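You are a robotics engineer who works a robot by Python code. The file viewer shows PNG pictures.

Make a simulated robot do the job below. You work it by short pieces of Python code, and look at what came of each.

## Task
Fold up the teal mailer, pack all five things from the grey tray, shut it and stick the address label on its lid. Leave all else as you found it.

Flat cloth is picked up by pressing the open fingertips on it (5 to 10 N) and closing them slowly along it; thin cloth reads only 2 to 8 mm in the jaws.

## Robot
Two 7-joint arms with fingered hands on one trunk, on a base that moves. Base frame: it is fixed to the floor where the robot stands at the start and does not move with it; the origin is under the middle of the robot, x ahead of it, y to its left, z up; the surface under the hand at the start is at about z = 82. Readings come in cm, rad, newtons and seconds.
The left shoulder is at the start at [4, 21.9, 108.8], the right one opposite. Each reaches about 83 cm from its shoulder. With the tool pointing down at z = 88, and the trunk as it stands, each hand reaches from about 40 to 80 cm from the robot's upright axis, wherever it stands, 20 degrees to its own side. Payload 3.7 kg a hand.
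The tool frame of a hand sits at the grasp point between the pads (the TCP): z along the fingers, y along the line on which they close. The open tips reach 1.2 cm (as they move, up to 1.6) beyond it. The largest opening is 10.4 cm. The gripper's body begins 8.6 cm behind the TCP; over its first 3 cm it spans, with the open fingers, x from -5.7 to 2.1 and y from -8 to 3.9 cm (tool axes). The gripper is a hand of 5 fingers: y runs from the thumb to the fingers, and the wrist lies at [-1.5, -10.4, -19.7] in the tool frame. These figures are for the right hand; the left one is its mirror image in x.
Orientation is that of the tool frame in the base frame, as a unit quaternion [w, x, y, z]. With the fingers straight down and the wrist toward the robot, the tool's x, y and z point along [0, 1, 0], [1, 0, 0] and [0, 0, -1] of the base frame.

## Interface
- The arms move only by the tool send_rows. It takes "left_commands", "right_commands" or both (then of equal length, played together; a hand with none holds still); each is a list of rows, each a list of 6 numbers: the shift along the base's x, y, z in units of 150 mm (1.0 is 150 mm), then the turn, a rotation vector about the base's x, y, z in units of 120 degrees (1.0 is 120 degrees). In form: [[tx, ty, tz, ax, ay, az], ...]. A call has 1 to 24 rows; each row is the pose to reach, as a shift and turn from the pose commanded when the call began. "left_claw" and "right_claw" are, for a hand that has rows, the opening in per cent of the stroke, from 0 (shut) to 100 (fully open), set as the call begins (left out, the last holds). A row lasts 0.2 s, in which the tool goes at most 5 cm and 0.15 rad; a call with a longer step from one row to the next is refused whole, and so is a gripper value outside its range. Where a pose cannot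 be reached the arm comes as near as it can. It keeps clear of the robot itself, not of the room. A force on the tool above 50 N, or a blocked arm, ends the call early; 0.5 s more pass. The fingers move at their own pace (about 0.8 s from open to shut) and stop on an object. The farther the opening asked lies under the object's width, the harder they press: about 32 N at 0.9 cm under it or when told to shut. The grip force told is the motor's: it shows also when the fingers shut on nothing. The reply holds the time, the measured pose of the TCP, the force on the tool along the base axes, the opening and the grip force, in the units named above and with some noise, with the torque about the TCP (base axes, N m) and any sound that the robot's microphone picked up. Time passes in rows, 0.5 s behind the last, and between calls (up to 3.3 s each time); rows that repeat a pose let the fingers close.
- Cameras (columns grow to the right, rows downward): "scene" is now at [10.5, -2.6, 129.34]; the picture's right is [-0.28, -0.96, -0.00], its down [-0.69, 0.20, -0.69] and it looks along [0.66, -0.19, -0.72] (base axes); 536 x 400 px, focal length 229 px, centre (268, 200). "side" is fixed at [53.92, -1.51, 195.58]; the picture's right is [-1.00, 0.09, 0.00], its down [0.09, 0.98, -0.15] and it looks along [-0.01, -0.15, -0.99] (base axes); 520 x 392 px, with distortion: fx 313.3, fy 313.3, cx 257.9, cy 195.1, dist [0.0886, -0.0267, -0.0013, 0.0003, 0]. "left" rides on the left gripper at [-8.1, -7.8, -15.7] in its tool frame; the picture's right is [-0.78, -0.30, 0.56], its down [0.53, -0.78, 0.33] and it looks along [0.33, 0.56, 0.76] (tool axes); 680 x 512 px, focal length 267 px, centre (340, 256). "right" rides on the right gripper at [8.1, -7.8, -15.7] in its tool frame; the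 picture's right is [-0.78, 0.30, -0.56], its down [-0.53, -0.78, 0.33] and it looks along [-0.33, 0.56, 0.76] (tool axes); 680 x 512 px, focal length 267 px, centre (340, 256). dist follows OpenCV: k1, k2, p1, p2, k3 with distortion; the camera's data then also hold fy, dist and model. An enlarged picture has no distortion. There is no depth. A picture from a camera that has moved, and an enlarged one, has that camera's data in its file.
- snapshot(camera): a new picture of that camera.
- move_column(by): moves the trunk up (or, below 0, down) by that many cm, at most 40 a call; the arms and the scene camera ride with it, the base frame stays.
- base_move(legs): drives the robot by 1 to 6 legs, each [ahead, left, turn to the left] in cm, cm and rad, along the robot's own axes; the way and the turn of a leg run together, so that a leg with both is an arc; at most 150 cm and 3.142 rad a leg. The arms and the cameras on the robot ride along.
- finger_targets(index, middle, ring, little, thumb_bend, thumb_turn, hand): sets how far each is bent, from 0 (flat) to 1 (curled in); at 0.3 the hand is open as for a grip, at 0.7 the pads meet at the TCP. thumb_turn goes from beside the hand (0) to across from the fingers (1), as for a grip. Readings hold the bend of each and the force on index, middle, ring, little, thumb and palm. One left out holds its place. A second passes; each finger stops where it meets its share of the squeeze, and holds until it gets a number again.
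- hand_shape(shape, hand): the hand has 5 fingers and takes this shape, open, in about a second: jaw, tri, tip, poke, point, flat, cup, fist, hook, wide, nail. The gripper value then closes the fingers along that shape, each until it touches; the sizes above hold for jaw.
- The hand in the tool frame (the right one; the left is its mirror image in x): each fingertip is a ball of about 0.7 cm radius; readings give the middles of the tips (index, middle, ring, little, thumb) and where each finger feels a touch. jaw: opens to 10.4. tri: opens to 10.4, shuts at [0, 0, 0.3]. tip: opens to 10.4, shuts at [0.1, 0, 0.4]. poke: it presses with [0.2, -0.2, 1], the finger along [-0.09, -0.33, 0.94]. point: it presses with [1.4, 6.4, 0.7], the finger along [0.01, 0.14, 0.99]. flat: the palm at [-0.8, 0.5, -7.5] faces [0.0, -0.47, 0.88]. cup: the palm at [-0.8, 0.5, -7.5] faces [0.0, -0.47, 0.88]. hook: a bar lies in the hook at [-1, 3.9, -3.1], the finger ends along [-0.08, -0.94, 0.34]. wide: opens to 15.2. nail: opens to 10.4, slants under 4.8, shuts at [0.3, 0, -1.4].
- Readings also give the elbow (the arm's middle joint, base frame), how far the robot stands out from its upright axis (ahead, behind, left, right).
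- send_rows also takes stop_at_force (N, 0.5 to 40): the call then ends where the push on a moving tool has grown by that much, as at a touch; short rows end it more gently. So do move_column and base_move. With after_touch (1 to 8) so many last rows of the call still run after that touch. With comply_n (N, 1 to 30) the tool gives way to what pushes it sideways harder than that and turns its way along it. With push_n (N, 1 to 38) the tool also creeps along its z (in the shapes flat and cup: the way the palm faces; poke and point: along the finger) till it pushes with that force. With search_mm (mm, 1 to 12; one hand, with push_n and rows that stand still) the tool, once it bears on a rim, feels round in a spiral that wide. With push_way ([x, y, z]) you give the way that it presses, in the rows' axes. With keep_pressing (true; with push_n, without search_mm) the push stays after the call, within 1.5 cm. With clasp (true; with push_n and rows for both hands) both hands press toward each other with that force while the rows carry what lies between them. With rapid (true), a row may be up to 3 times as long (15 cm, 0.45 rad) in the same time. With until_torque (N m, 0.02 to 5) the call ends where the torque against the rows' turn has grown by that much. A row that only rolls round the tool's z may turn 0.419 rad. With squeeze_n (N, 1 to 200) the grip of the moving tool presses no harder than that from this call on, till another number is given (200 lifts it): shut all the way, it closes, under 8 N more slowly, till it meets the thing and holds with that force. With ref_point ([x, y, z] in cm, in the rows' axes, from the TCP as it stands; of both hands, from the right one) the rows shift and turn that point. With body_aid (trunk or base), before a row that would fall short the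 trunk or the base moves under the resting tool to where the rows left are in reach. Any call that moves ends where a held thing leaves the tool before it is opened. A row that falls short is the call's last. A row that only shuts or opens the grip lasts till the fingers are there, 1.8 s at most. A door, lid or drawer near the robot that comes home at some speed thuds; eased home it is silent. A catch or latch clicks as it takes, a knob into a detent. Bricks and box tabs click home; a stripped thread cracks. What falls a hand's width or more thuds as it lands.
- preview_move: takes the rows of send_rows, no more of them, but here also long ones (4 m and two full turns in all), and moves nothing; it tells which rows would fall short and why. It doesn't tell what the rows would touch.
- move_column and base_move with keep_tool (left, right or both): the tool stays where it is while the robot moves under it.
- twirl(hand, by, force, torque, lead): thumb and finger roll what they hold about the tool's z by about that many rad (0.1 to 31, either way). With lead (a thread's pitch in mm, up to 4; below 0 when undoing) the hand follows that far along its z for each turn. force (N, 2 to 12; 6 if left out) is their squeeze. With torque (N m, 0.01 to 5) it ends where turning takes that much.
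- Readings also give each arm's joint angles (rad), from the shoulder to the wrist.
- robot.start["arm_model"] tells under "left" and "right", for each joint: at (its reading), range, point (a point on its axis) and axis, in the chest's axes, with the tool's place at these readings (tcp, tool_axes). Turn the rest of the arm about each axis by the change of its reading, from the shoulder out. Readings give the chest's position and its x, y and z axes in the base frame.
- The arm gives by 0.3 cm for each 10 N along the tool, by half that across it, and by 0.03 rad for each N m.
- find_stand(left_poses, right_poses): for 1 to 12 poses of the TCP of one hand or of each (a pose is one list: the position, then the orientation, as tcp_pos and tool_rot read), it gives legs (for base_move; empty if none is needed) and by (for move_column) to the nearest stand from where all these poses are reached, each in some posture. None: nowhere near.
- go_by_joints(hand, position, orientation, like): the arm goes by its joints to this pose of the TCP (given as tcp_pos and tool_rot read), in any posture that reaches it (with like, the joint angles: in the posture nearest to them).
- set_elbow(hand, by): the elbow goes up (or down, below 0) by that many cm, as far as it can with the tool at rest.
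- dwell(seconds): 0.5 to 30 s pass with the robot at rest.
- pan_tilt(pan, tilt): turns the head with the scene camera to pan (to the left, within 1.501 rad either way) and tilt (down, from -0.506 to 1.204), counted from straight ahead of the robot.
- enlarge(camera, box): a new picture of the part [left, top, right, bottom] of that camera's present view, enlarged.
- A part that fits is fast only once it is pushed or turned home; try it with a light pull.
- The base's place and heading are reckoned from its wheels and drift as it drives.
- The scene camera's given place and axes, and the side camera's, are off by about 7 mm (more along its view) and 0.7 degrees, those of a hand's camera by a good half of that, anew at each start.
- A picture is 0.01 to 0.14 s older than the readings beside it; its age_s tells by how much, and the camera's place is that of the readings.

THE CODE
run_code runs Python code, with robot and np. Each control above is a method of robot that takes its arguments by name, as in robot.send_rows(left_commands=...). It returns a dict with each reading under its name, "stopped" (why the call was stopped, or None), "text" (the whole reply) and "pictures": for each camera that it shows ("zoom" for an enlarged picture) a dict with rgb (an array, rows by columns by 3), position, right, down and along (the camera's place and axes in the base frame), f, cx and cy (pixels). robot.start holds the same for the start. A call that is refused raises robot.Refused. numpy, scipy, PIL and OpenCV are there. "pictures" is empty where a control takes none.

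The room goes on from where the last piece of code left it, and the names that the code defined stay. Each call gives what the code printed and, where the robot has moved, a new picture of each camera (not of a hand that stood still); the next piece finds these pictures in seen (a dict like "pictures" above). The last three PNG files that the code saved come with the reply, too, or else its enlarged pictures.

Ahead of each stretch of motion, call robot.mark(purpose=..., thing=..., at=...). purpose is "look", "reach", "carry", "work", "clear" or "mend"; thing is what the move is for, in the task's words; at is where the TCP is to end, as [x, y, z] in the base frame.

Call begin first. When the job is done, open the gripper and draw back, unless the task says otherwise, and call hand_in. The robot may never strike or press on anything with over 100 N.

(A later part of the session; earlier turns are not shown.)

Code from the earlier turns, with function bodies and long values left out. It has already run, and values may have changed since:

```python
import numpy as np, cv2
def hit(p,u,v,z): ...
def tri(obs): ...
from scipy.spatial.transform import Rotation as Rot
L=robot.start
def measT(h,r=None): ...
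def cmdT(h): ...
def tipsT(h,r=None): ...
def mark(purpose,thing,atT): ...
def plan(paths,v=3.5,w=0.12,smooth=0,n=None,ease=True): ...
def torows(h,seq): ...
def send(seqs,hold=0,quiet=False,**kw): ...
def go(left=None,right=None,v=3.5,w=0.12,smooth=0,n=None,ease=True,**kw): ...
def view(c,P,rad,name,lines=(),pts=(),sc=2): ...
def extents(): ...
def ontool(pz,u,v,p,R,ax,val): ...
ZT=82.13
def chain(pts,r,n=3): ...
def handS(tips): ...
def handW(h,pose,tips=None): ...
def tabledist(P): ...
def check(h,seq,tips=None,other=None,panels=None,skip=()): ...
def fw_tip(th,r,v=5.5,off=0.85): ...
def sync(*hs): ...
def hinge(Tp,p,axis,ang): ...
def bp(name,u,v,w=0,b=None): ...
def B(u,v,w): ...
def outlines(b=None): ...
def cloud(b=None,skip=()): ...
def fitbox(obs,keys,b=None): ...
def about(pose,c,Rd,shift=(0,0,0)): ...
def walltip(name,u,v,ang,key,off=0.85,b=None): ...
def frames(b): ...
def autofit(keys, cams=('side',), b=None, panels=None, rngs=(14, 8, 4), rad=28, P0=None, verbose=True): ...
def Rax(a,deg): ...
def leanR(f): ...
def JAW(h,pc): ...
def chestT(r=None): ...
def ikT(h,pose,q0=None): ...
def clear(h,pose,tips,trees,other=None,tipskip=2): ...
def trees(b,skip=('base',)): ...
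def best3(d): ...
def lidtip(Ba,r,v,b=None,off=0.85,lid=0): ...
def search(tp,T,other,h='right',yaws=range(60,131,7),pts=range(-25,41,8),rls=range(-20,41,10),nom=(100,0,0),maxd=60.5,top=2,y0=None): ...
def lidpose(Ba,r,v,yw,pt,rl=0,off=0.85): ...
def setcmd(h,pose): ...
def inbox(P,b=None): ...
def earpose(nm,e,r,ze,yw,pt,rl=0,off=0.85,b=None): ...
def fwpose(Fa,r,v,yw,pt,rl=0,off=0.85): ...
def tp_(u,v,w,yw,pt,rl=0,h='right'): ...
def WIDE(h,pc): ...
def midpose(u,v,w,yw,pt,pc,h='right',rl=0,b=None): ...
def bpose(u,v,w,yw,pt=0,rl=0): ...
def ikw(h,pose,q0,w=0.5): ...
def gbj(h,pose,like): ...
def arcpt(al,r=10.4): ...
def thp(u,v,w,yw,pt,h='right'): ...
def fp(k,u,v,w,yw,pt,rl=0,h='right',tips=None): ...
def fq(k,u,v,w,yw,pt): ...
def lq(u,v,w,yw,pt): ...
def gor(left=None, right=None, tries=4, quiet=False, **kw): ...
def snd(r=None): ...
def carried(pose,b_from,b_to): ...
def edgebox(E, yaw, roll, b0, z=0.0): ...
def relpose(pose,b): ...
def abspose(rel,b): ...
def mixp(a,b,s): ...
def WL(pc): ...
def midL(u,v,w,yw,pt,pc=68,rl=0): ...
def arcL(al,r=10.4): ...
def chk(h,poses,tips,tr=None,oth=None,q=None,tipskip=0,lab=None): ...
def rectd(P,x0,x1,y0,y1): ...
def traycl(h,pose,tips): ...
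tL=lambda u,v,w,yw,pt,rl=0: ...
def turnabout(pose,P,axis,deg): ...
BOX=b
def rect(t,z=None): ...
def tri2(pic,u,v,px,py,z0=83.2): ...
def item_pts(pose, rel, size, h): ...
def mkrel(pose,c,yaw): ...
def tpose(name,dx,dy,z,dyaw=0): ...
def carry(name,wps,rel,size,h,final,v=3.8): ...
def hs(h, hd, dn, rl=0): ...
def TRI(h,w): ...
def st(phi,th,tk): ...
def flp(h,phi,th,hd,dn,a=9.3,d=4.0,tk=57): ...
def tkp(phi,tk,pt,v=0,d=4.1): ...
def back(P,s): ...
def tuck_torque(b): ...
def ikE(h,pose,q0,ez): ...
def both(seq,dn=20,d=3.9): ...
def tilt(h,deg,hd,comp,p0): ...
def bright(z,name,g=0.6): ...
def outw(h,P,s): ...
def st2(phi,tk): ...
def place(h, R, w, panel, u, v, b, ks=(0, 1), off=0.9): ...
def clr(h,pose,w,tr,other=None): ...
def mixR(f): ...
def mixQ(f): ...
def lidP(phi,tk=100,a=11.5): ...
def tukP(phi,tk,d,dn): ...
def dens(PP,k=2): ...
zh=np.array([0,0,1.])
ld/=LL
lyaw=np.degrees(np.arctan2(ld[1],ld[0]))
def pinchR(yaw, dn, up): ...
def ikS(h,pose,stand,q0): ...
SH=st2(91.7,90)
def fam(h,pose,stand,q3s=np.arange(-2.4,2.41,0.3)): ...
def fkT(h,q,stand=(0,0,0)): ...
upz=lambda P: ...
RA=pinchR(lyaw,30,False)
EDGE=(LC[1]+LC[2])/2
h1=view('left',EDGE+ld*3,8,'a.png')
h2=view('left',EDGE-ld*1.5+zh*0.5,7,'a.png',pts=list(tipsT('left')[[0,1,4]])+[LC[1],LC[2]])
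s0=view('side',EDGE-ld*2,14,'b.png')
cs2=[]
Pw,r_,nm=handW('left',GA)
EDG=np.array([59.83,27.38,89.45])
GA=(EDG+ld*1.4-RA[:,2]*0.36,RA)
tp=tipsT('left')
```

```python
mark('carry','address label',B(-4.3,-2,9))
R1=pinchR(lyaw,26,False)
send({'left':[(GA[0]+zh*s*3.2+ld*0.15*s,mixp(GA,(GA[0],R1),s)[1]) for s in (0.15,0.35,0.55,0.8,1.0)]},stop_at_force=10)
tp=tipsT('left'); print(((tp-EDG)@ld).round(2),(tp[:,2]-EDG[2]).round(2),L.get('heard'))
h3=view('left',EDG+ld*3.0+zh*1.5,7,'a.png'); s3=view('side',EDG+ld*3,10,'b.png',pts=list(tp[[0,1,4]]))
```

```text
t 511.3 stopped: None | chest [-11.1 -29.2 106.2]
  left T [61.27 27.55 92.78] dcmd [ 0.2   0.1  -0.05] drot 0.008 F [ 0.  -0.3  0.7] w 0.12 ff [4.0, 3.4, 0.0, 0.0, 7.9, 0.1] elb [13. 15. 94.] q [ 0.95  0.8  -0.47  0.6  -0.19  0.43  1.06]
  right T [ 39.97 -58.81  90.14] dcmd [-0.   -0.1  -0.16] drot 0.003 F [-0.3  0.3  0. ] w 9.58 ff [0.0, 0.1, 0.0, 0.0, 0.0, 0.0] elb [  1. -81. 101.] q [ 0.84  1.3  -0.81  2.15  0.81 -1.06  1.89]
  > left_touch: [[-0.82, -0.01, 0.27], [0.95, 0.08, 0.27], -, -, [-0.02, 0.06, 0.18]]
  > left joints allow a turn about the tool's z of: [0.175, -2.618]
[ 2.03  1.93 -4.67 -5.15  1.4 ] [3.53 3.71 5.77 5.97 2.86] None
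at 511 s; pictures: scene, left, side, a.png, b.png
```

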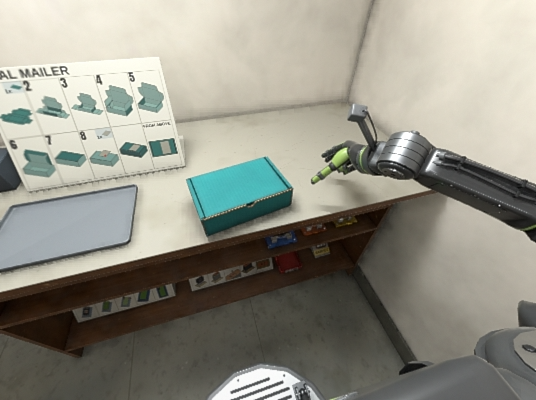

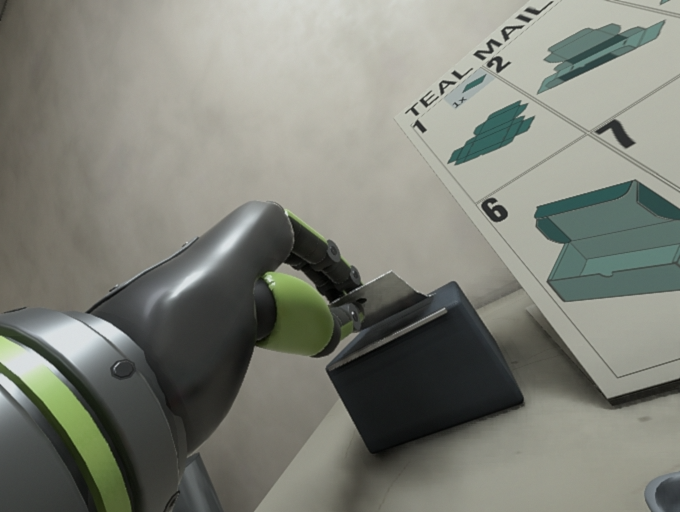

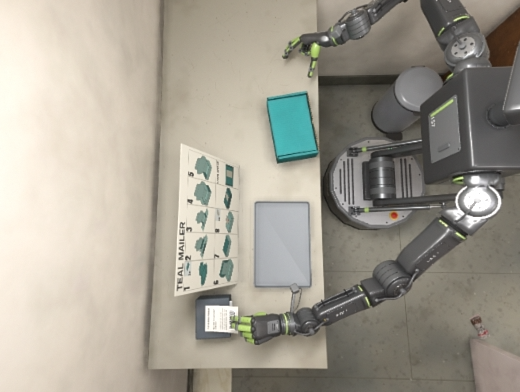

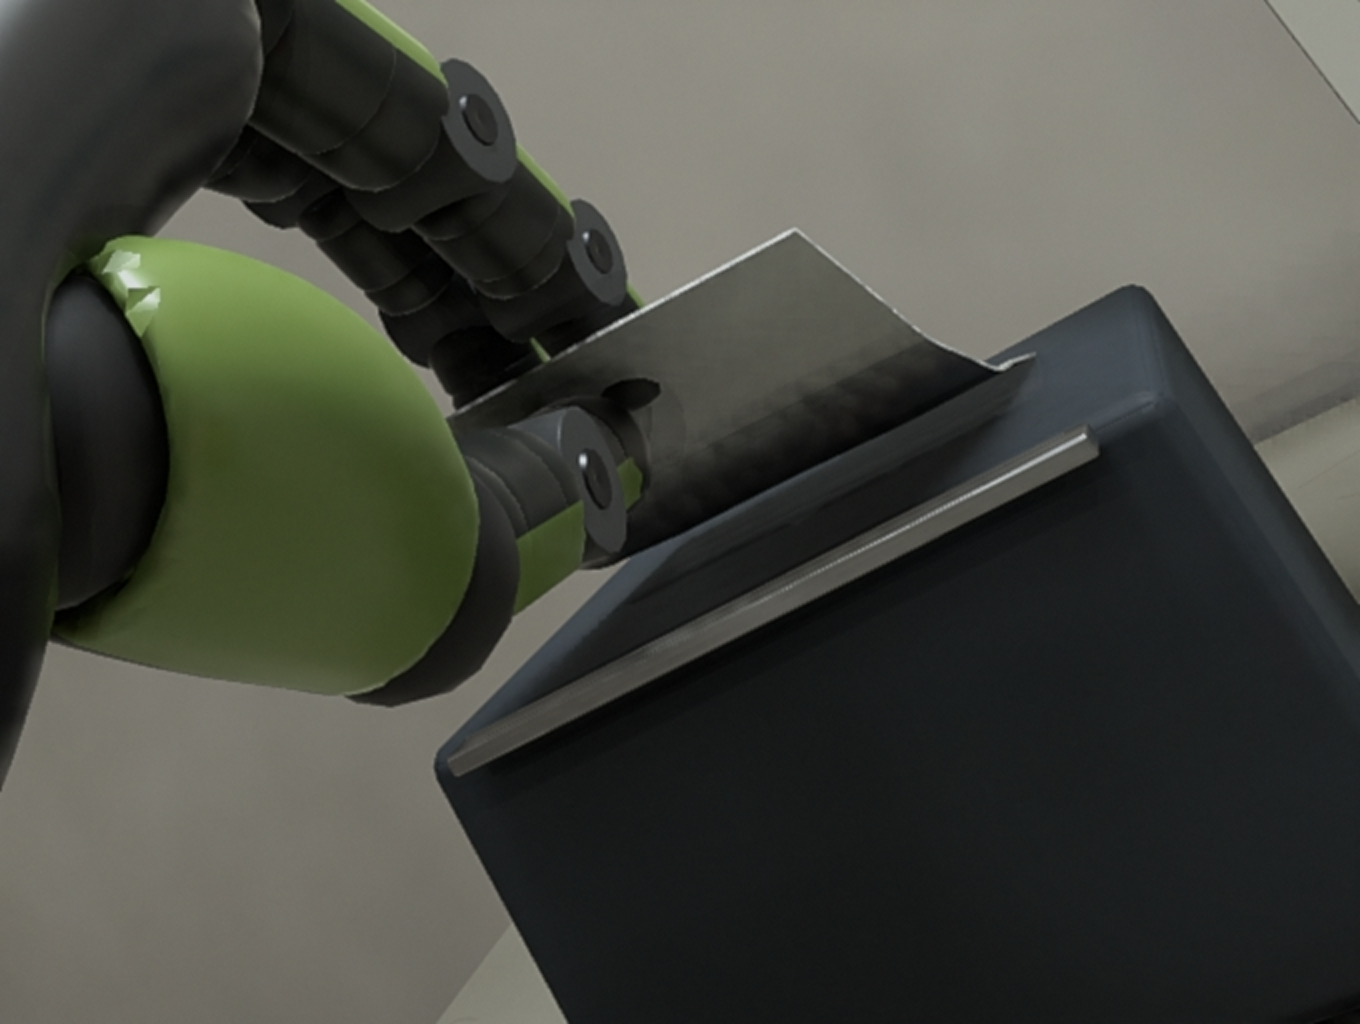

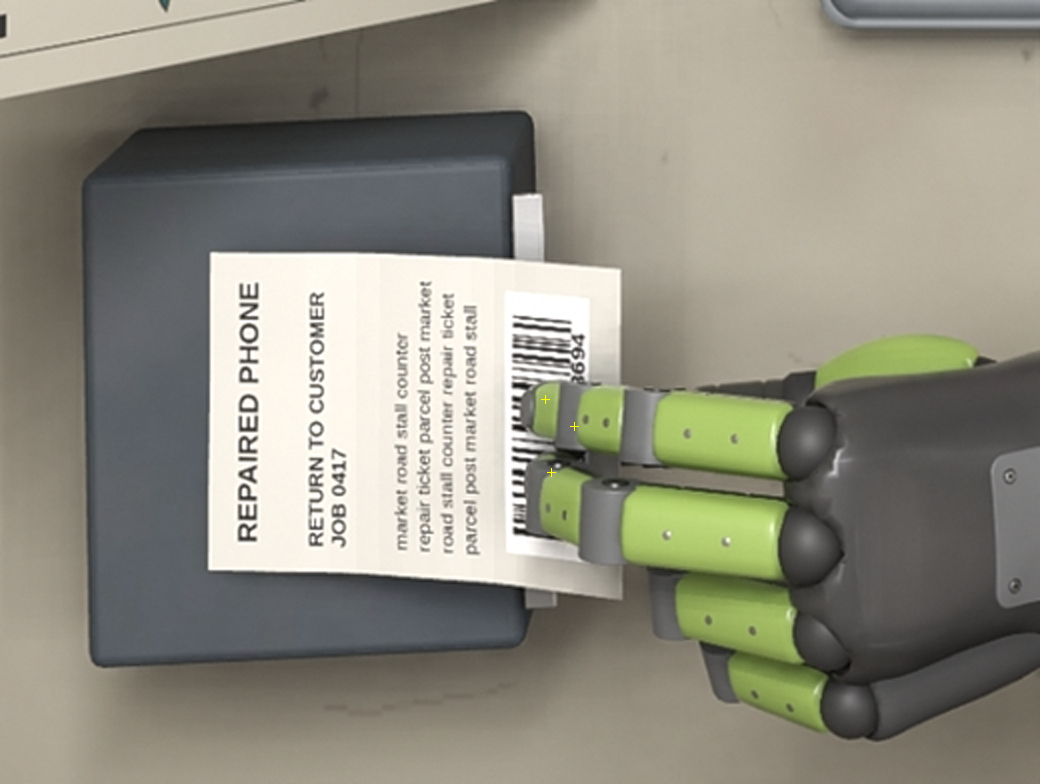

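```python
p0,R0=cmdT('left')
HOV=(B(-5.5,-2,18),pinchR(BOX['yaw']+1,15,False))
W=[(p0-ld*3+zh*4.5,pinchR(lyaw,21,False)),(np.array([48,23,100.5]),pinchR(4,16,False)),(np.array([41.5,-5,100.5]),pinchR(7,15,False)),HOV]
sq=plan({'left':W},v=4.0,w=0.1,smooth=1); print(len(sq['left']))
q=None; ok=True; othR=handW('right',measT('right'))
for i,p in enumerate(sq['left']):
    q,e,pts,mg=ikT('left',p,q); c=clear('left',p,None,trees(SH),othR,0); ok&=min(c.values())>3
    if i%3==0 or i==len(sq['left'])-1: print(i,p[0].round(1),'e%.2f mg%.2f'%(e,mg),q.round(1),pts[3].round(0),pts[5].round(0),best3(c))
low=(B(-4.5,-2,9),pinchR(BOX['yaw']+1,12,False))
pv=robot.preview_move(left_commands=torows('left',sq['left'][1::2]+[HOV,low]))['text']; print(pv[:200],ok)
```

```text
22
0 [59.9 27.4 94.6] e0.00 mg0.72 [ 0.9  0.9 -0.4  0.8 -0.1  0.4  1. ] [11. 16. 94.] [38. 28. 93.] table 5.5, sL 41.2, tL 41.3
3 [50.7 24.1 99.7] e0.00 mg1.09 [0.3 0.9 0.1 1.4 0.1 0.1 0.9] [ 1. 18. 89.] [29. 24. 96.] table 8.2, sL 39.7, tL 39.7
6 [ 46.   14.6 100.5] e0.00 mg0.63 [ 0.1  0.7  0.2  1.9 -0.  -0.2  0.7] [-2. 14. 83.] [24. 14. 96.] table 9.9, sL 30.9, tL 30.9
9 [ 43.4   3.3 100.5] e0.00 mg0.34 [ 0.1  0.5  0.1  2.2 -0.4 -0.4  0.8] [-2.  8. 79.] [22.  3. 96.] table 11.1, sL 20.6, tL 20.6
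12 [ 41.1  -8.  100.5] e0.00 mg0.21 [ 0.2  0.5 -0.4  2.3 -0.8 -0.8  1. ] [ 1.  7. 79.] [19. -9. 95.] sL 12.3, table 12.4, tL 12.5
15 [ 39.6 -19.4 100.3] e0.00 mg0.28 [ 0.4  0.3 -0.8  2.2 -1.1 -1.1  1. ] [ 6. -0. 78.] [ 18. -21.  95.] sL 10.7, F 10.7, tL 10.8
18 [ 38.1 -30.8 100.2] e0.00 mg0.42 [ 0.6  0.  -1.1  2.  -1.3 -1.3  1. ] [11. -9. 80.] [ 16. -33.  95.] F 9.2, lid 9.6, tuck 9.6
21 [ 36.9 -40.2 100.1] e0.00 mg0.19 [ 0.7 -0.2 -1.3  1.7 -1.3 -1.5  1.1] [ 13. -16.  83.] [ 15. -43.  95.] other 6.1, F 9.2, tuck 9.6
every row is in reach
left fingertips at the last pose, as now bent (base frame): [[34.8, -44.0, 91.4], [34.6, -42.3, 91.6], [27.6, -41.2, 91.9], [26.9, -40.2, 92.1], [34.3, -43.2, 90.5]] True
at 511 s; pictures: scene, side
```

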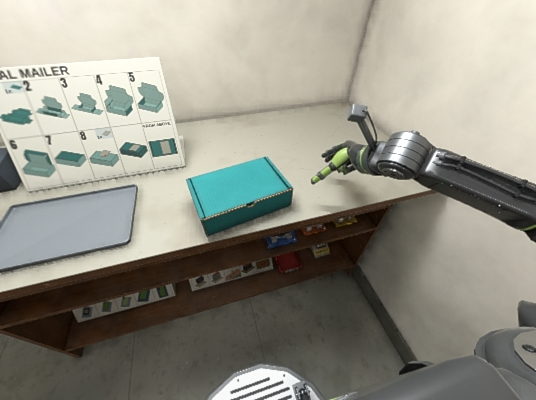

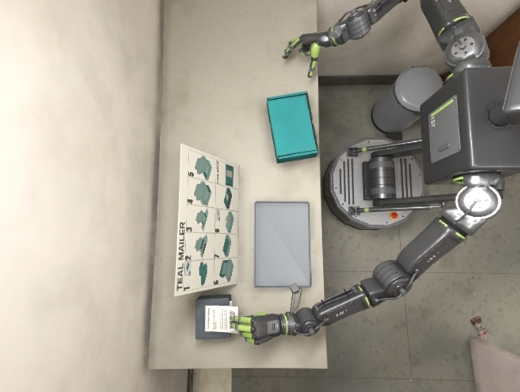

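```python
RP=hs('right',75,55,8)
RH=(B(3,-16,14.5),RP); pr,Rr_=cmdT('right')
n=len(sq['left'])
sr=plan({'right':[(pr+np.array([1.5,0.5,4.0]),mixp((pr,Rr_),RH,0.4)[1]),RH]},smooth=1,n=10)['right']
sq['right']=[(pr,Rr_)]*(n-13)+sr+[RH]*3
q=None; ok=True
for i in range(0,n):
    p=sq['right'][i]; q,e,pts,mg=ikT('right',p,q); c=clear('right',p,TRI('right',0.6),trees(SH),handW('left',sq['left'][i]),0); ok&=min(c.values())>3
    if i%3==0 or i==n-1: print(i,p[0].round(1),'e%.2f mg%.2f'%(e,mg),q.round(1),pts[3].round(0),pts[5].round(0),best3(c),'oth %.1f'%c['other'])
pin=(B(3.5,-2,7.4),RP); print('pin',clear('right',pin,TRI('right',0.6),{},handW('left',low),0),ikT('right',pin,q)[1::2])
pv=robot.preview_move(left_commands=torows('left',sq['left']+[low,low]),right_commands=torows('right',sq['right']+[RH,pin]))['text']; print(pv[:100],ok)
if ok and pv.startswith('every row'):
    mark('carry','address label',HOV[0])
    send(sq,right_claw=6)
```

```text
0 [ 40.  -58.7  90.3] e0.00 mg0.38 [ 0.7  1.2 -0.6  2.1  0.8 -1.1  1.8] [  1. -81.  98.] [ 23. -63. 105.] table 6.5, tR 7.6, sR 7.6 oth 72.6
3 [ 40.  -58.7  90.3] e0.00 mg0.38 [ 0.6  1.2 -0.5  2.1  0.8 -1.1  1.8] [  1. -80.  98.] [ 23. -63. 105.] table 6.5, tR 7.6, sR 7.6 oth 68.1
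6 [ 40.  -58.7  90.3] e0.00 mg0.38 [ 0.6  1.2 -0.5  2.1  0.8 -1.1  1.8] [  1. -80.  98.] [ 23. -63. 105.] table 6.5, tR 7.6, sR 7.6 oth 58.3
9 [ 40.2 -58.6  90.9] e0.00 mg0.40 [ 0.7  1.2 -0.6  2.1  0.9 -1.1  1.8] [  1. -81.  99.] [ 24. -63. 105.] table 7.1, sR 7.8, tR 7.8 oth 47.5
12 [ 41.5 -58.1  94.2] e0.00 mg0.53 [ 1.2  1.3 -1.   2.   1.1 -1.   1.5] [  3. -81. 103.] [ 26. -65. 109.] sR 9.1, tR 9.1, eFR 9.6 oth 38.4
15 [ 44.8 -55.1  95.6] e0.00 mg0.73 [ 1.4  1.1 -1.1  1.8  1.3 -1.   1.2] [  7. -79. 104.] [ 32. -64. 111.] sR 8.3, tR 8.3, iR 8.8 oth 28.0
18 [ 47.6 -52.6  96.6] e0.00 mg0.92 [ 1.4  1.  -1.2  1.6  1.4 -1.1  1. ] [ 11. -77. 105.] [ 36. -63. 113.] tR 8.1, sR 8.1, iR 8.4 oth 20.6
21 [ 47.6 -52.6  96.6] e0.00 mg0.92 [ 1.4  1.  -1.2  1.6  1.4 -1.1  1. ] [ 11. -77. 105.] [ 36. -63. 113.] tR 8.1, sR 8.1, iR 8.4 oth 12.6
pin {'table': np.float64(5.75267460066992), 'other': np.float64(2.732435240396513)} (np.float64(0.0001554935425012271), np.float64(0.7415824406972538))
every row is in reach
left fingertips at the last pose, as now bent (base frame): [[34.8, -44.0, 91. True
t 516.3 stopped: None | chest [-10.9 -29.5 106.1]
  left T [ 37.13 -40.15 100.03] dcmd [ 0.22  0.04 -0.1 ] drot 0.005 F [0.8 0.1 0.7] w 0.06 ff [4.2, 2.8, 0.0, 0.0, 6.8, 0.0] elb [ 15. -15.  84.] q [ 0.77 -0.18 -1.29  1.72 -1.23 -1.6   1.1 ]
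  right T [ 47.7  -52.72  96.44] dcmd [ 0.08 -0.15 -0.19] drot 0.004 F [0.6 0.4 1.1] w 0.57 ff [0.0, 0.0, 0.1, 0.0, 0.0, 0.1] elb [ 12. -75. 100.] q [ 1.22  0.9  -0.83  1.6   1.29 -1.24  1.  ]
  > left_touch: [[-0.84, -0.12, 0.32], [0.93, 0.06, 0.32], -, -, [-0.05, 0.02, 0.27]]
  > left joints allow a turn about the tool's z of: [3.84, -0.175]
  > right joints allow a turn about the tool's z of: [1.92, -1.92]
at 516 s; pictures: scene, right, left, side
```

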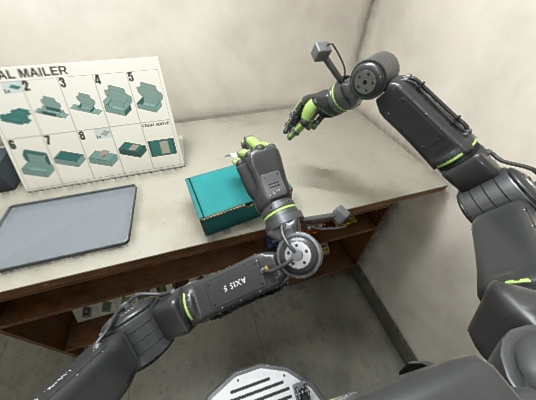

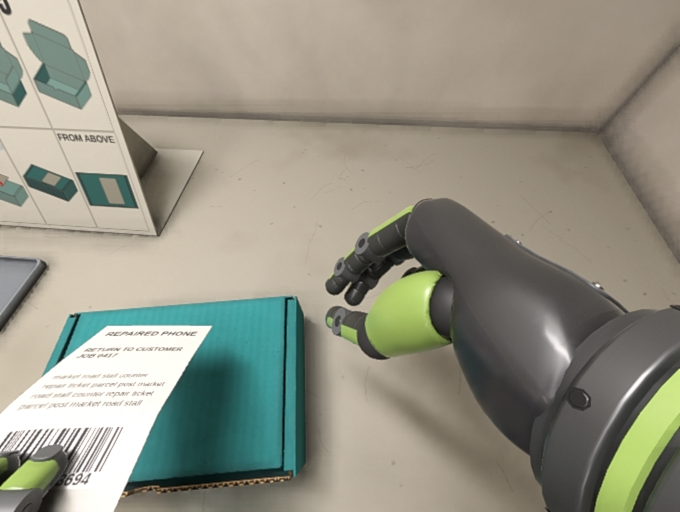

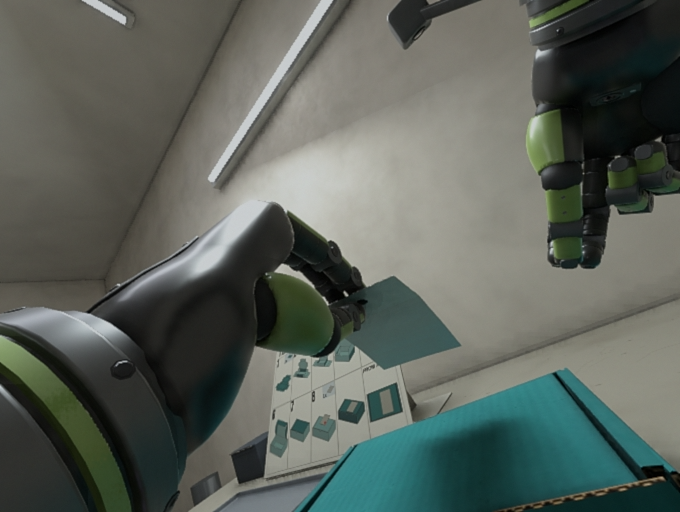

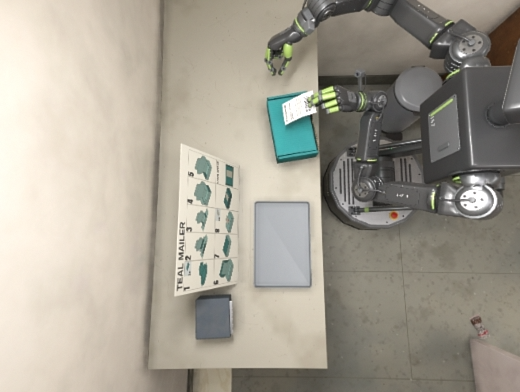

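```python
Pc=B(-1,-1,16)
a1=view('side',Pc,11,'a.png'); a2=view('left',Pc,8,'b.png'); a3=view('right',Pc,10,'c.png')
```

```text
at 516 s; pictures: a.png, b.png, c.png
```

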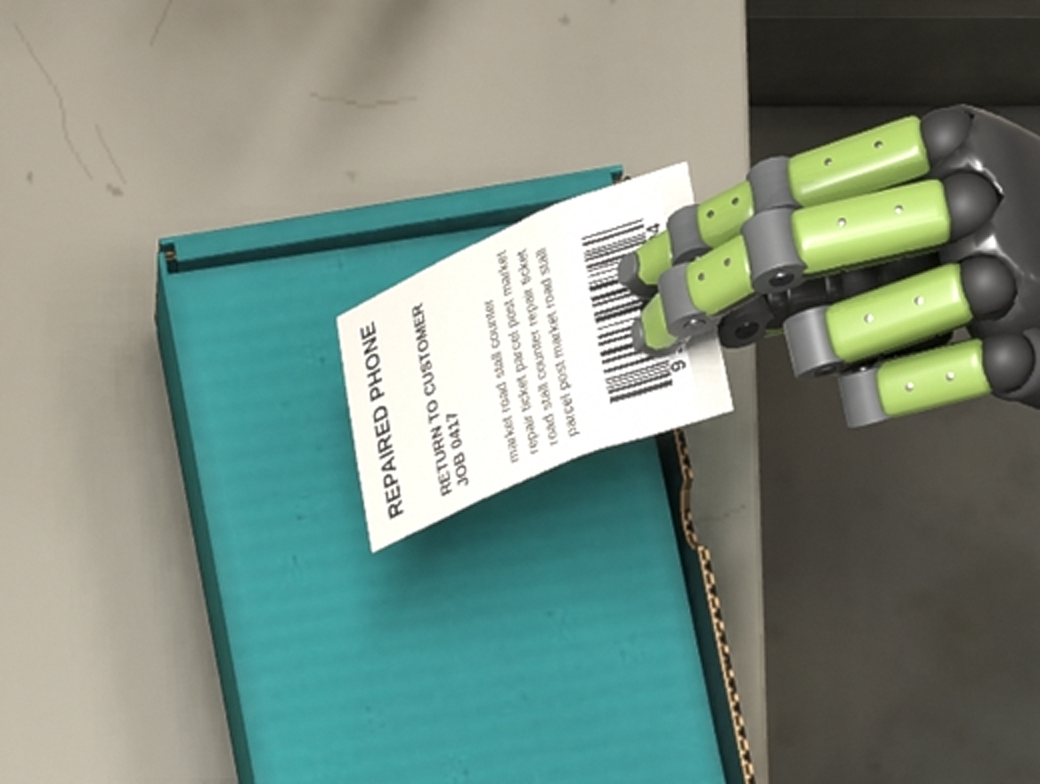

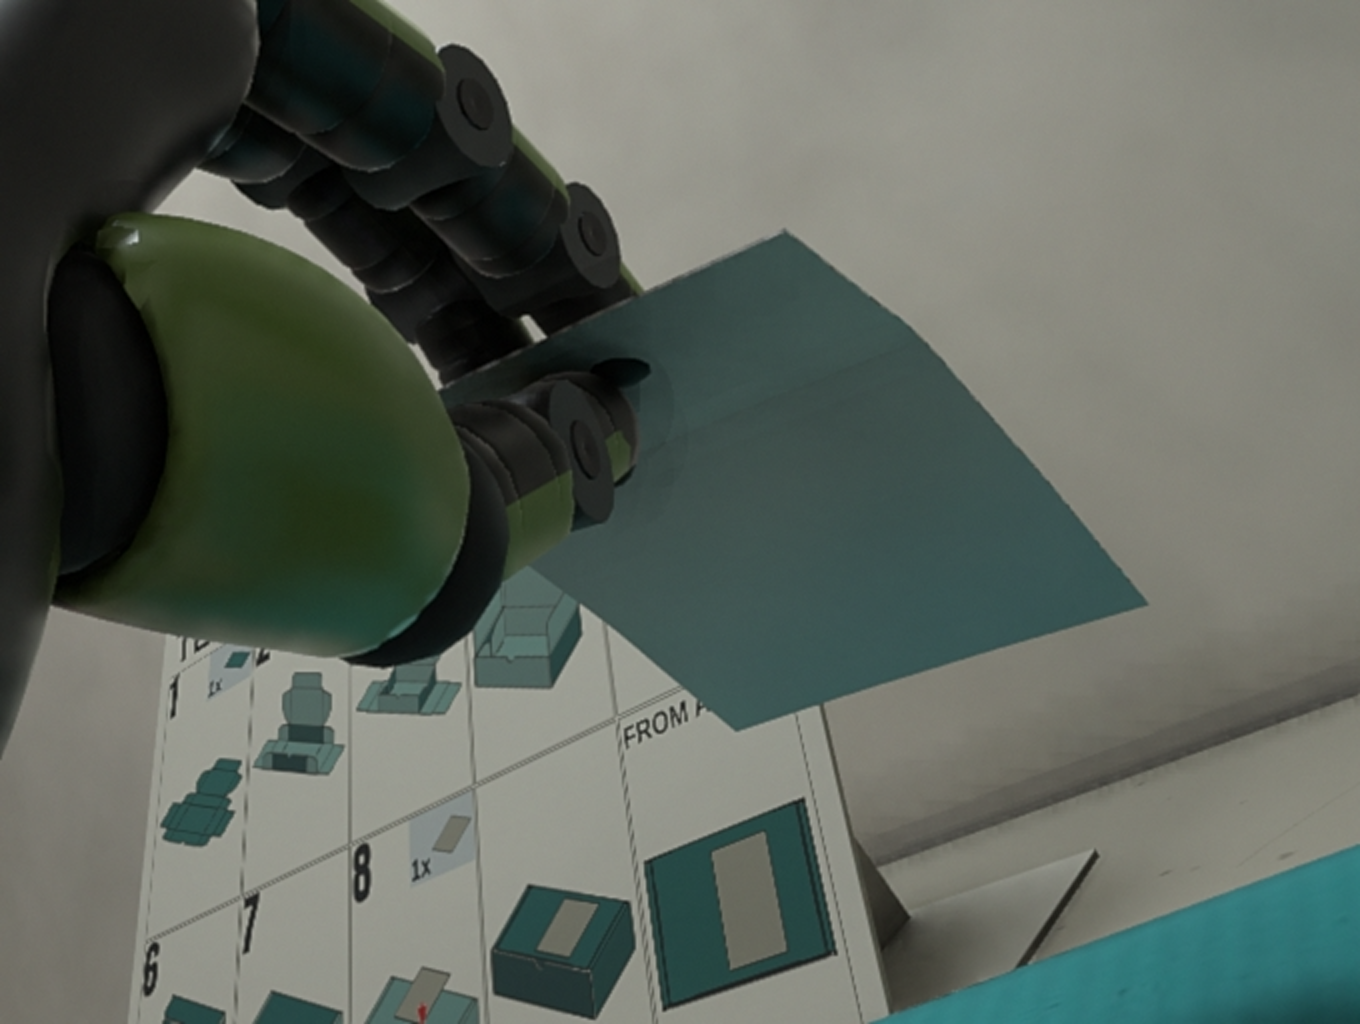

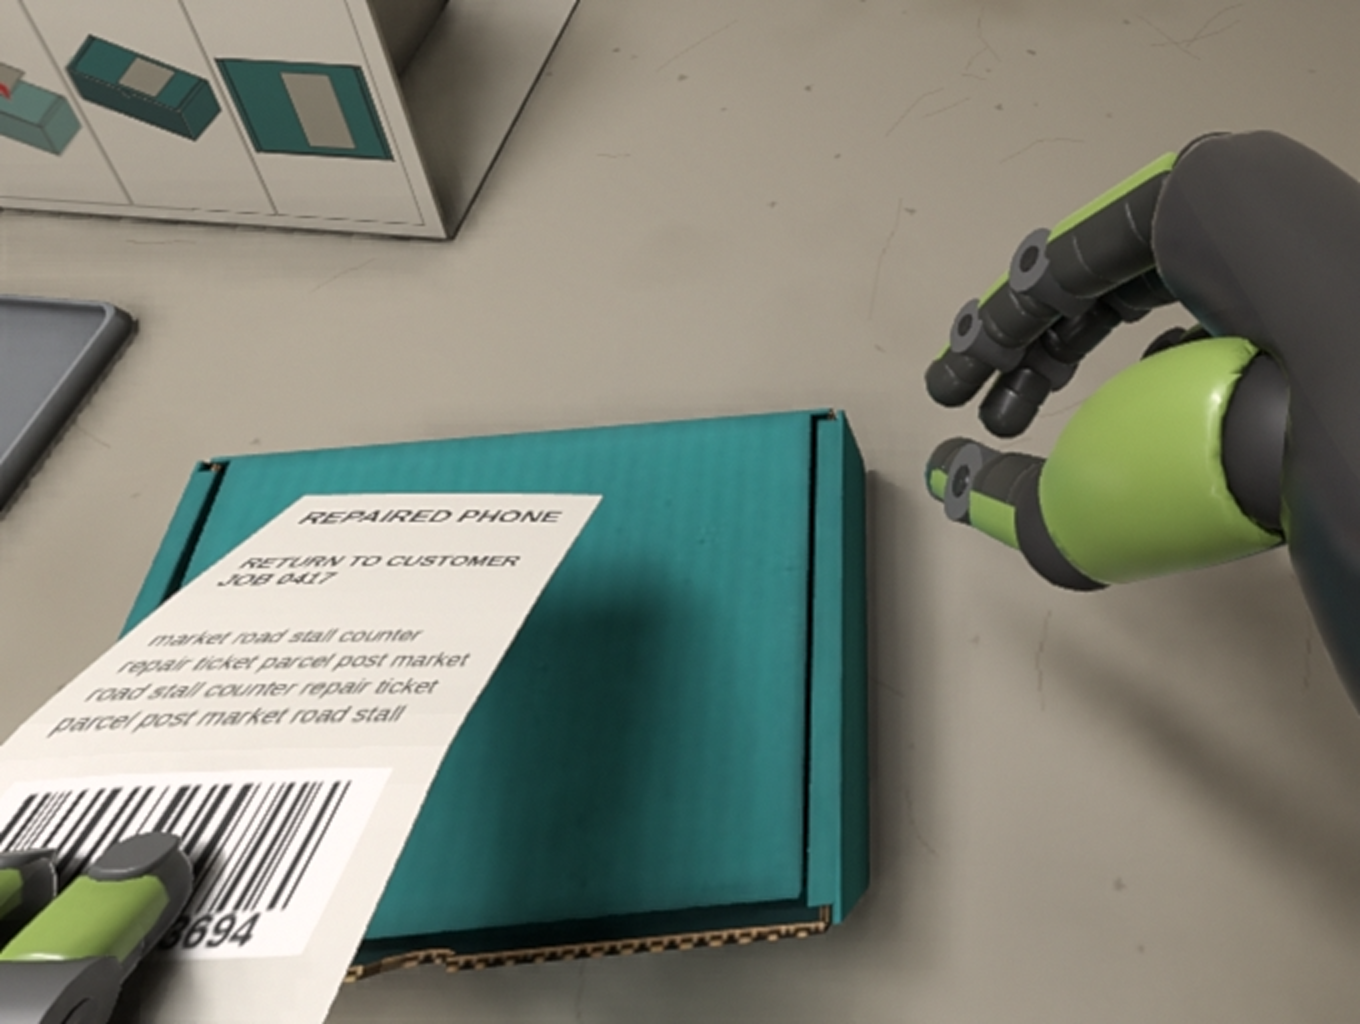

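```python
PT={}
for nm,obs in [('farR',[(a1,336,318),(a2,1155,607),(a3,603,495)]),('farL',[(a1,372,552),(a2,742,734),(a3,304,496)]),('nearR',[(a1,687,162),(a2,794,233)]),('kinkR',[(a1,553,205),(a2,915,327),(a3,448,747)])]:
    P,res=tri(obs); PT[nm]=P; print(nm,inbox(P).round(2),res, inbox(tri(obs[:2])[0]).round(2))
for z in (17.5,18,18.5,19):
    P=hit(a1,733,410,ZT+z); print('nearL',inbox(P).round(2),np.linalg.norm(P-PT['nearR']).round(2))
print('tips',[inbox(t).round(2) for t in tipsT('left')[[0,1,4]]],inbox(measT('left')[0]).round(2))
print('box corners by right cam',[inbox(hit(a3,*q,ZT+6.5)).round(2) for q in [(196,462),(843,409),(838,920)]])
print('box corners by side cam',[inbox(hit(a1,*q,ZT+6.5)).round(2) for q in [(160,240),(622,165)]])
print(B(0,0,0))
```

```text
farR [ 3.16 -5.83 11.49] [0.12, 0.06, 0.12] [ 3.04 -5.85 11.45]
farL [ 3.49  1.75 12.29] [0.11, 0.06, 0.11] [ 3.39  1.71 12.24]
nearR [-6.43 -6.04 17.68] [0.02, 0.02] [-6.43 -6.04 17.68]
kinkR [-2.77 -6.03 16.4 ] [0.07, 0.07, 0.11] [-2.79 -5.97 16.46]
nearL [-6.39  1.22 17.41] 7.26
nearL [-6.26  1.41 17.91] 7.46
nearL [-6.12  1.61 18.41] 7.69
nearL [-5.99  1.8  18.91] 7.95
tips [array([-4.79, -2.85, 18.07]), array([-4.84, -1.02, 18.43]), array([-5.24, -2.03, 17.17])] [-5.28 -2.   17.81]
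box corners by right cam [array([ 7.23, 11.29,  6.41]), array([  7.42, -11.59,   6.41]), array([ -7.12, -11.6 ,   6.41])]
box corners by side cam [array([  7.2 , -11.41,   6.41]), array([ -7.39, -11.52,   6.41])]
[ 42.   -37.3   82.13]
at 516 s; pictures: none, as the robot has not moved
```

```python
def LP(u,z,dn,v=-1.8,roll=-5.5,dy=1.7):
    R=pinchR(BOX['yaw']+dy,dn,False); R=Rot.from_rotvec(R[:,2]*np.radians(roll)).as_matrix()@R
    return (B(u,v,z+0.09),R)
LAY=[(-2.9,13.2,15),(-2.9,12.2,15),(-3.5,10.8,18),(-4.0,9.6,22),(-4.25,8.9,25)]
q=None
for p in LAY:
    P=LP(*p); q,e,pts,mg=ikT('left',P,q); c=clear('left',P,None,trees(SH),handW('right',pin,TRI('right',0.6)),0); print(p,'e%.2f mg%.2f'%(e,mg),q.round(1),best3(c),'oth %.1f'%c['other'])
pv=robot.preview_move(left_commands=torows('left',[LP(*p) for p in LAY]+[LP(-8,8.7,25),LP(-12,10,25)]))['text']; print(pv[:300])
if pv.startswith('every row'):
    mark('carry','address label',LP(*LAY[-1])[0])
    go(left=[LP(*LAY[0])],v=1.4,w=0.05,hold=1)
    Pc=B(1,-2,10)
    a1=view('side',Pc,11,'a.png'); a2=view('left',Pc,8,'b.png'); a3=view('right',Pc,10,'c.png')
```

```text
(-2.9, 13.2, 15) e0.00 mg0.20 [ 0.7 -0.2 -1.2  1.5 -1.4 -1.5  1.3] other 0.3, F 4.3, lid 4.6 oth 0.3
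(-2.9, 12.2, 15) e0.00 mg0.21 [ 0.6 -0.2 -1.2  1.5 -1.4 -1.5  1.3] other 0.5, F 3.3, lid 3.6 oth 0.5
(-3.5, 10.8, 18) e0.00 mg0.20 [ 0.6 -0.2 -1.2  1.5 -1.4 -1.5  1.3] other 1.3, F 2.1, lid 2.4 oth 1.3
(-4.0, 9.6, 22) e0.00 mg0.19 [ 0.6 -0.2 -1.2  1.6 -1.3 -1.6  1.3] F 1.1, lid 1.4, tuck 1.4 oth 2.1
(-4.25, 8.9, 25) e0.00 mg0.18 [ 0.6 -0.2 -1.2  1.6 -1.3 -1.6  1.3] F 0.5, lid 0.8, tuck 0.8 oth 2.5
every row is in reach
left fingertips at the last pose, as now bent (base frame): [[27.4, -44.4, 92.4], [27.2, -42.6, 92.6], [20.3, -41.8, 94.3], [19.6, -40.7, 94.4], [26.7, -43.7, 91.5]]
t 518.1 stopped: None | chest [-10.9 -29.5 106. ]
  left T [ 39.49 -39.49  95.37] dcmd [ 0.05  0.07 -0.05] drot 0.008 F [-0.5  0.3 -0.2] w 0.11 ff [4.7, 3.0, 0.1, 0.1, 7.6, 0.0] elb [ 17. -14.  86.] q [ 0.87 -0.14 -1.43  1.56 -1.14 -1.76  1.38]
  right T [ 47.76 -52.92  96.59] dcmd [ 0.14 -0.34 -0.04] drot 0.004 F [ 1.  -0.3  0.4] w 0.57 ff [0.1, 0.0, 0.1, 0.0, 0.0, 0.0] elb [ 12. -75. 100.] q [ 1.23  0.9  -0.83  1.6   1.29 -1.24  1.  ]
  > left_touch: [[-0.81, -0.19, 0.26], [0.97, 0.25, 0.34], -, -, [-0.07, -0.12, 0.28]]
  > left joints allow a turn about the tool's z of: [4.014, -0.349]
at 518 s; pictures: scene, left, side, a.png, b.png, c.png
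```

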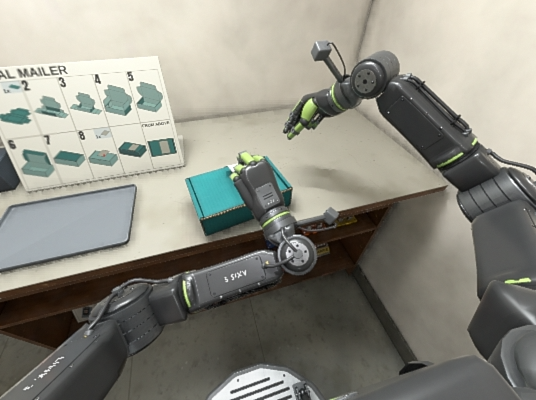

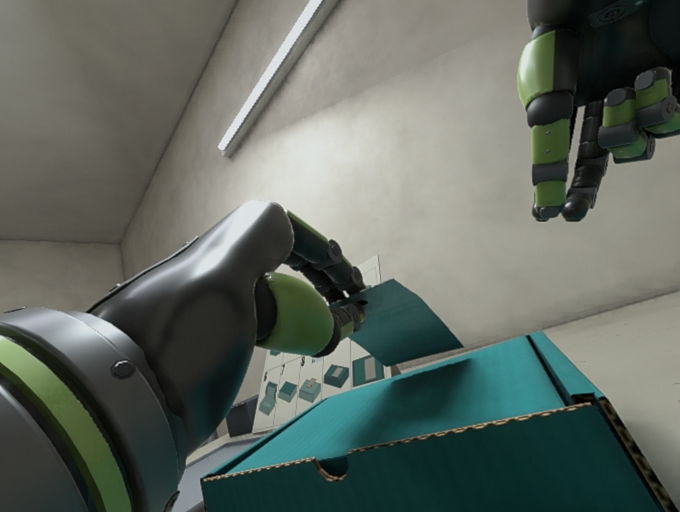

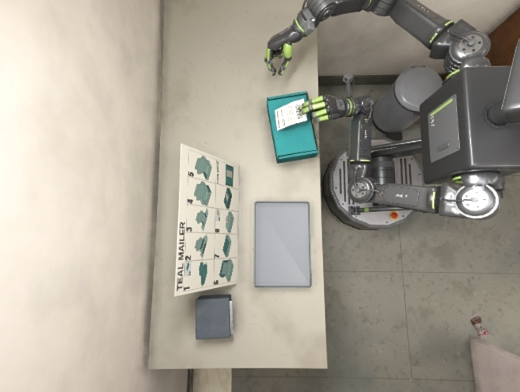

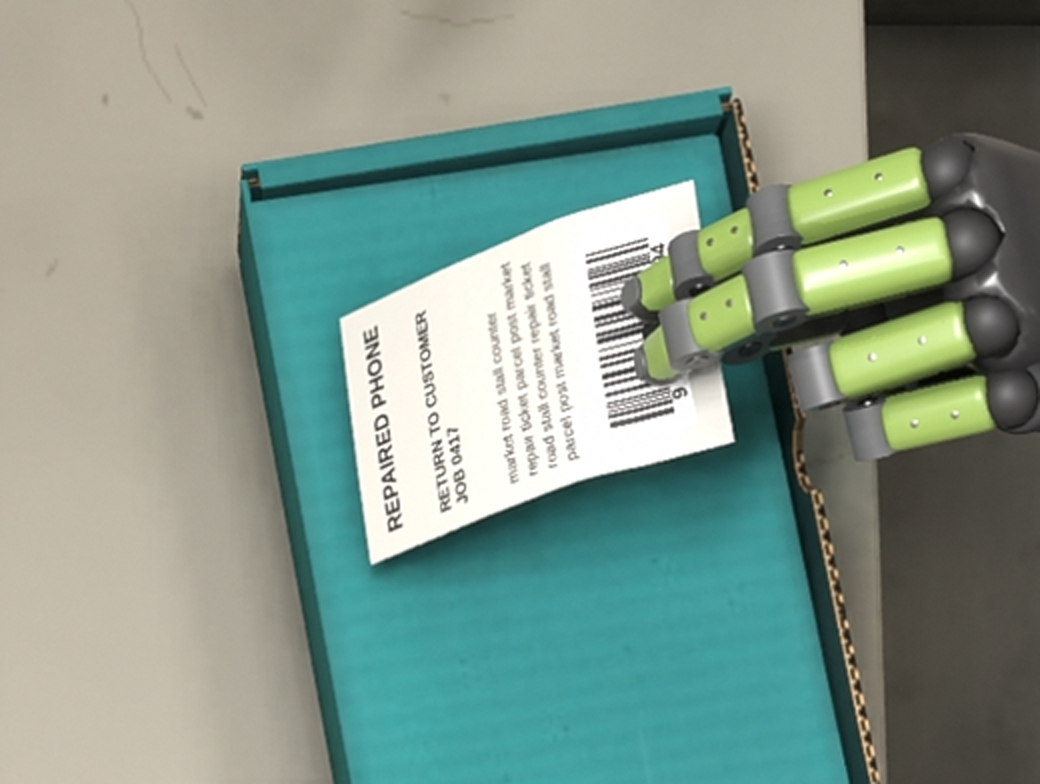

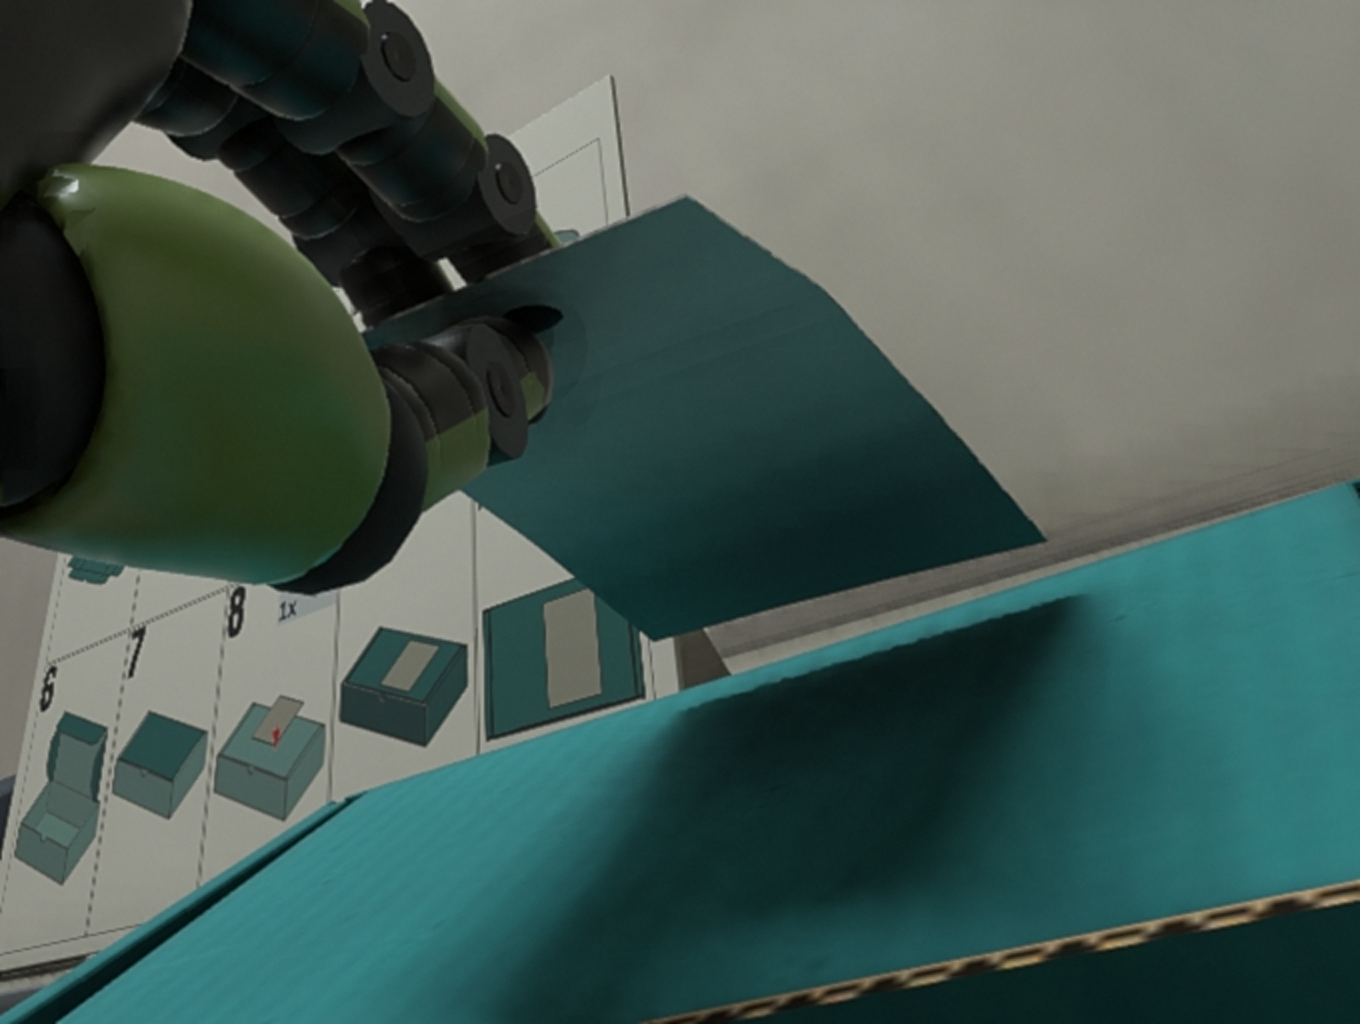

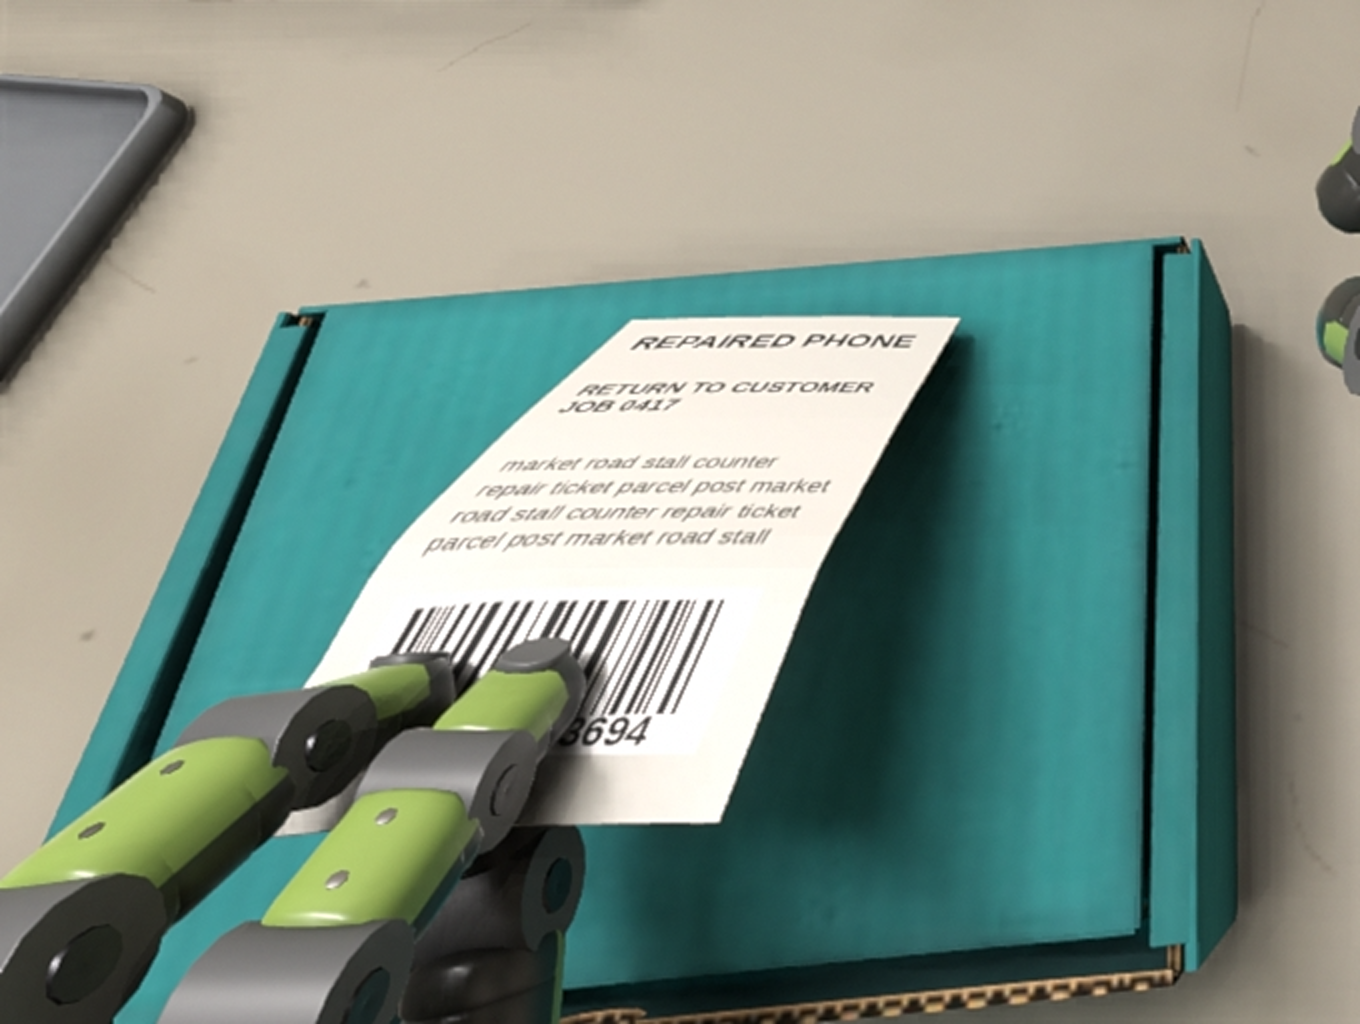

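```python
for nm,obs in [('farR',[(a1,339,319),(a2,1054,544),(a3,960,318)]),('farL',[(a1,371,565),(a2,659,642),(a3,631,320)]),('nearR',[(a1,694,180),(a2,693,199),(a3,721,822)]),('nearL',[(a1,735,441),(a3,230,836)])]:
    P,res=tri(obs); PT[nm]=P; print(nm,inbox(P).round(2),res, inbox(tri([obs[0],obs[-1]])[0]).round(2))
for z in (13.3,13.6,13.9):
    P=hit(a1,735,441,ZT+z); print('nearL',inbox(P).round(2),np.linalg.norm(P-PT['nearR']).round(2))
print('tips',[inbox(t).round(2) for t in tipsT('left')[[0,1,4]]],inbox(measT('left')[0]).round(2))
print('lid corners side',[inbox(hit(a1,*q,ZT+z)).round(2) for q,z in [((253,201),6.35),((717,134),5.9)]])
print('lid corners right',[inbox(hit(a3,*q,ZT+z)).round(2) for q,z in [((326,310),6.35),((1153,245),6.35),((1138,932),5.9)]])
```

```text
farR [ 5.37 -6.02  7.2 ] [0.09, 0.1, 0.07] [ 5.36 -5.96  7.25]
farL [5.81 1.59 7.61] [0.1, 0.1, 0.06] [5.79 1.64 7.65]
nearR [-4.12 -5.8  13.39] [0.1, 0.06, 0.06] [-4.13 -5.76 13.34]
nearL [-3.84  1.68 13.03] [0.14, 0.14] [-3.84  1.68 13.03]
nearL [-3.95  1.76 13.21] 7.56
nearL [-3.88  1.87 13.51] 7.67
nearL [-3.81  1.98 13.81] 7.8
tips [array([-2.43, -2.62, 13.4 ]), array([-2.44, -0.7 , 13.68]), array([-2.8 , -1.83, 12.51])] [-2.84 -1.74 13.15]
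lid corners side [array([  7.06, -10.36,   6.26]), array([ -6.87, -10.4 ,   5.81])]
lid corners right [array([ 7.25, 10.39,  6.26]), array([  7.3 , -10.32,   6.26]), array([ -6.69, -10.37,   5.81])]
at 518 s; pictures: none, as the robot has not moved
```

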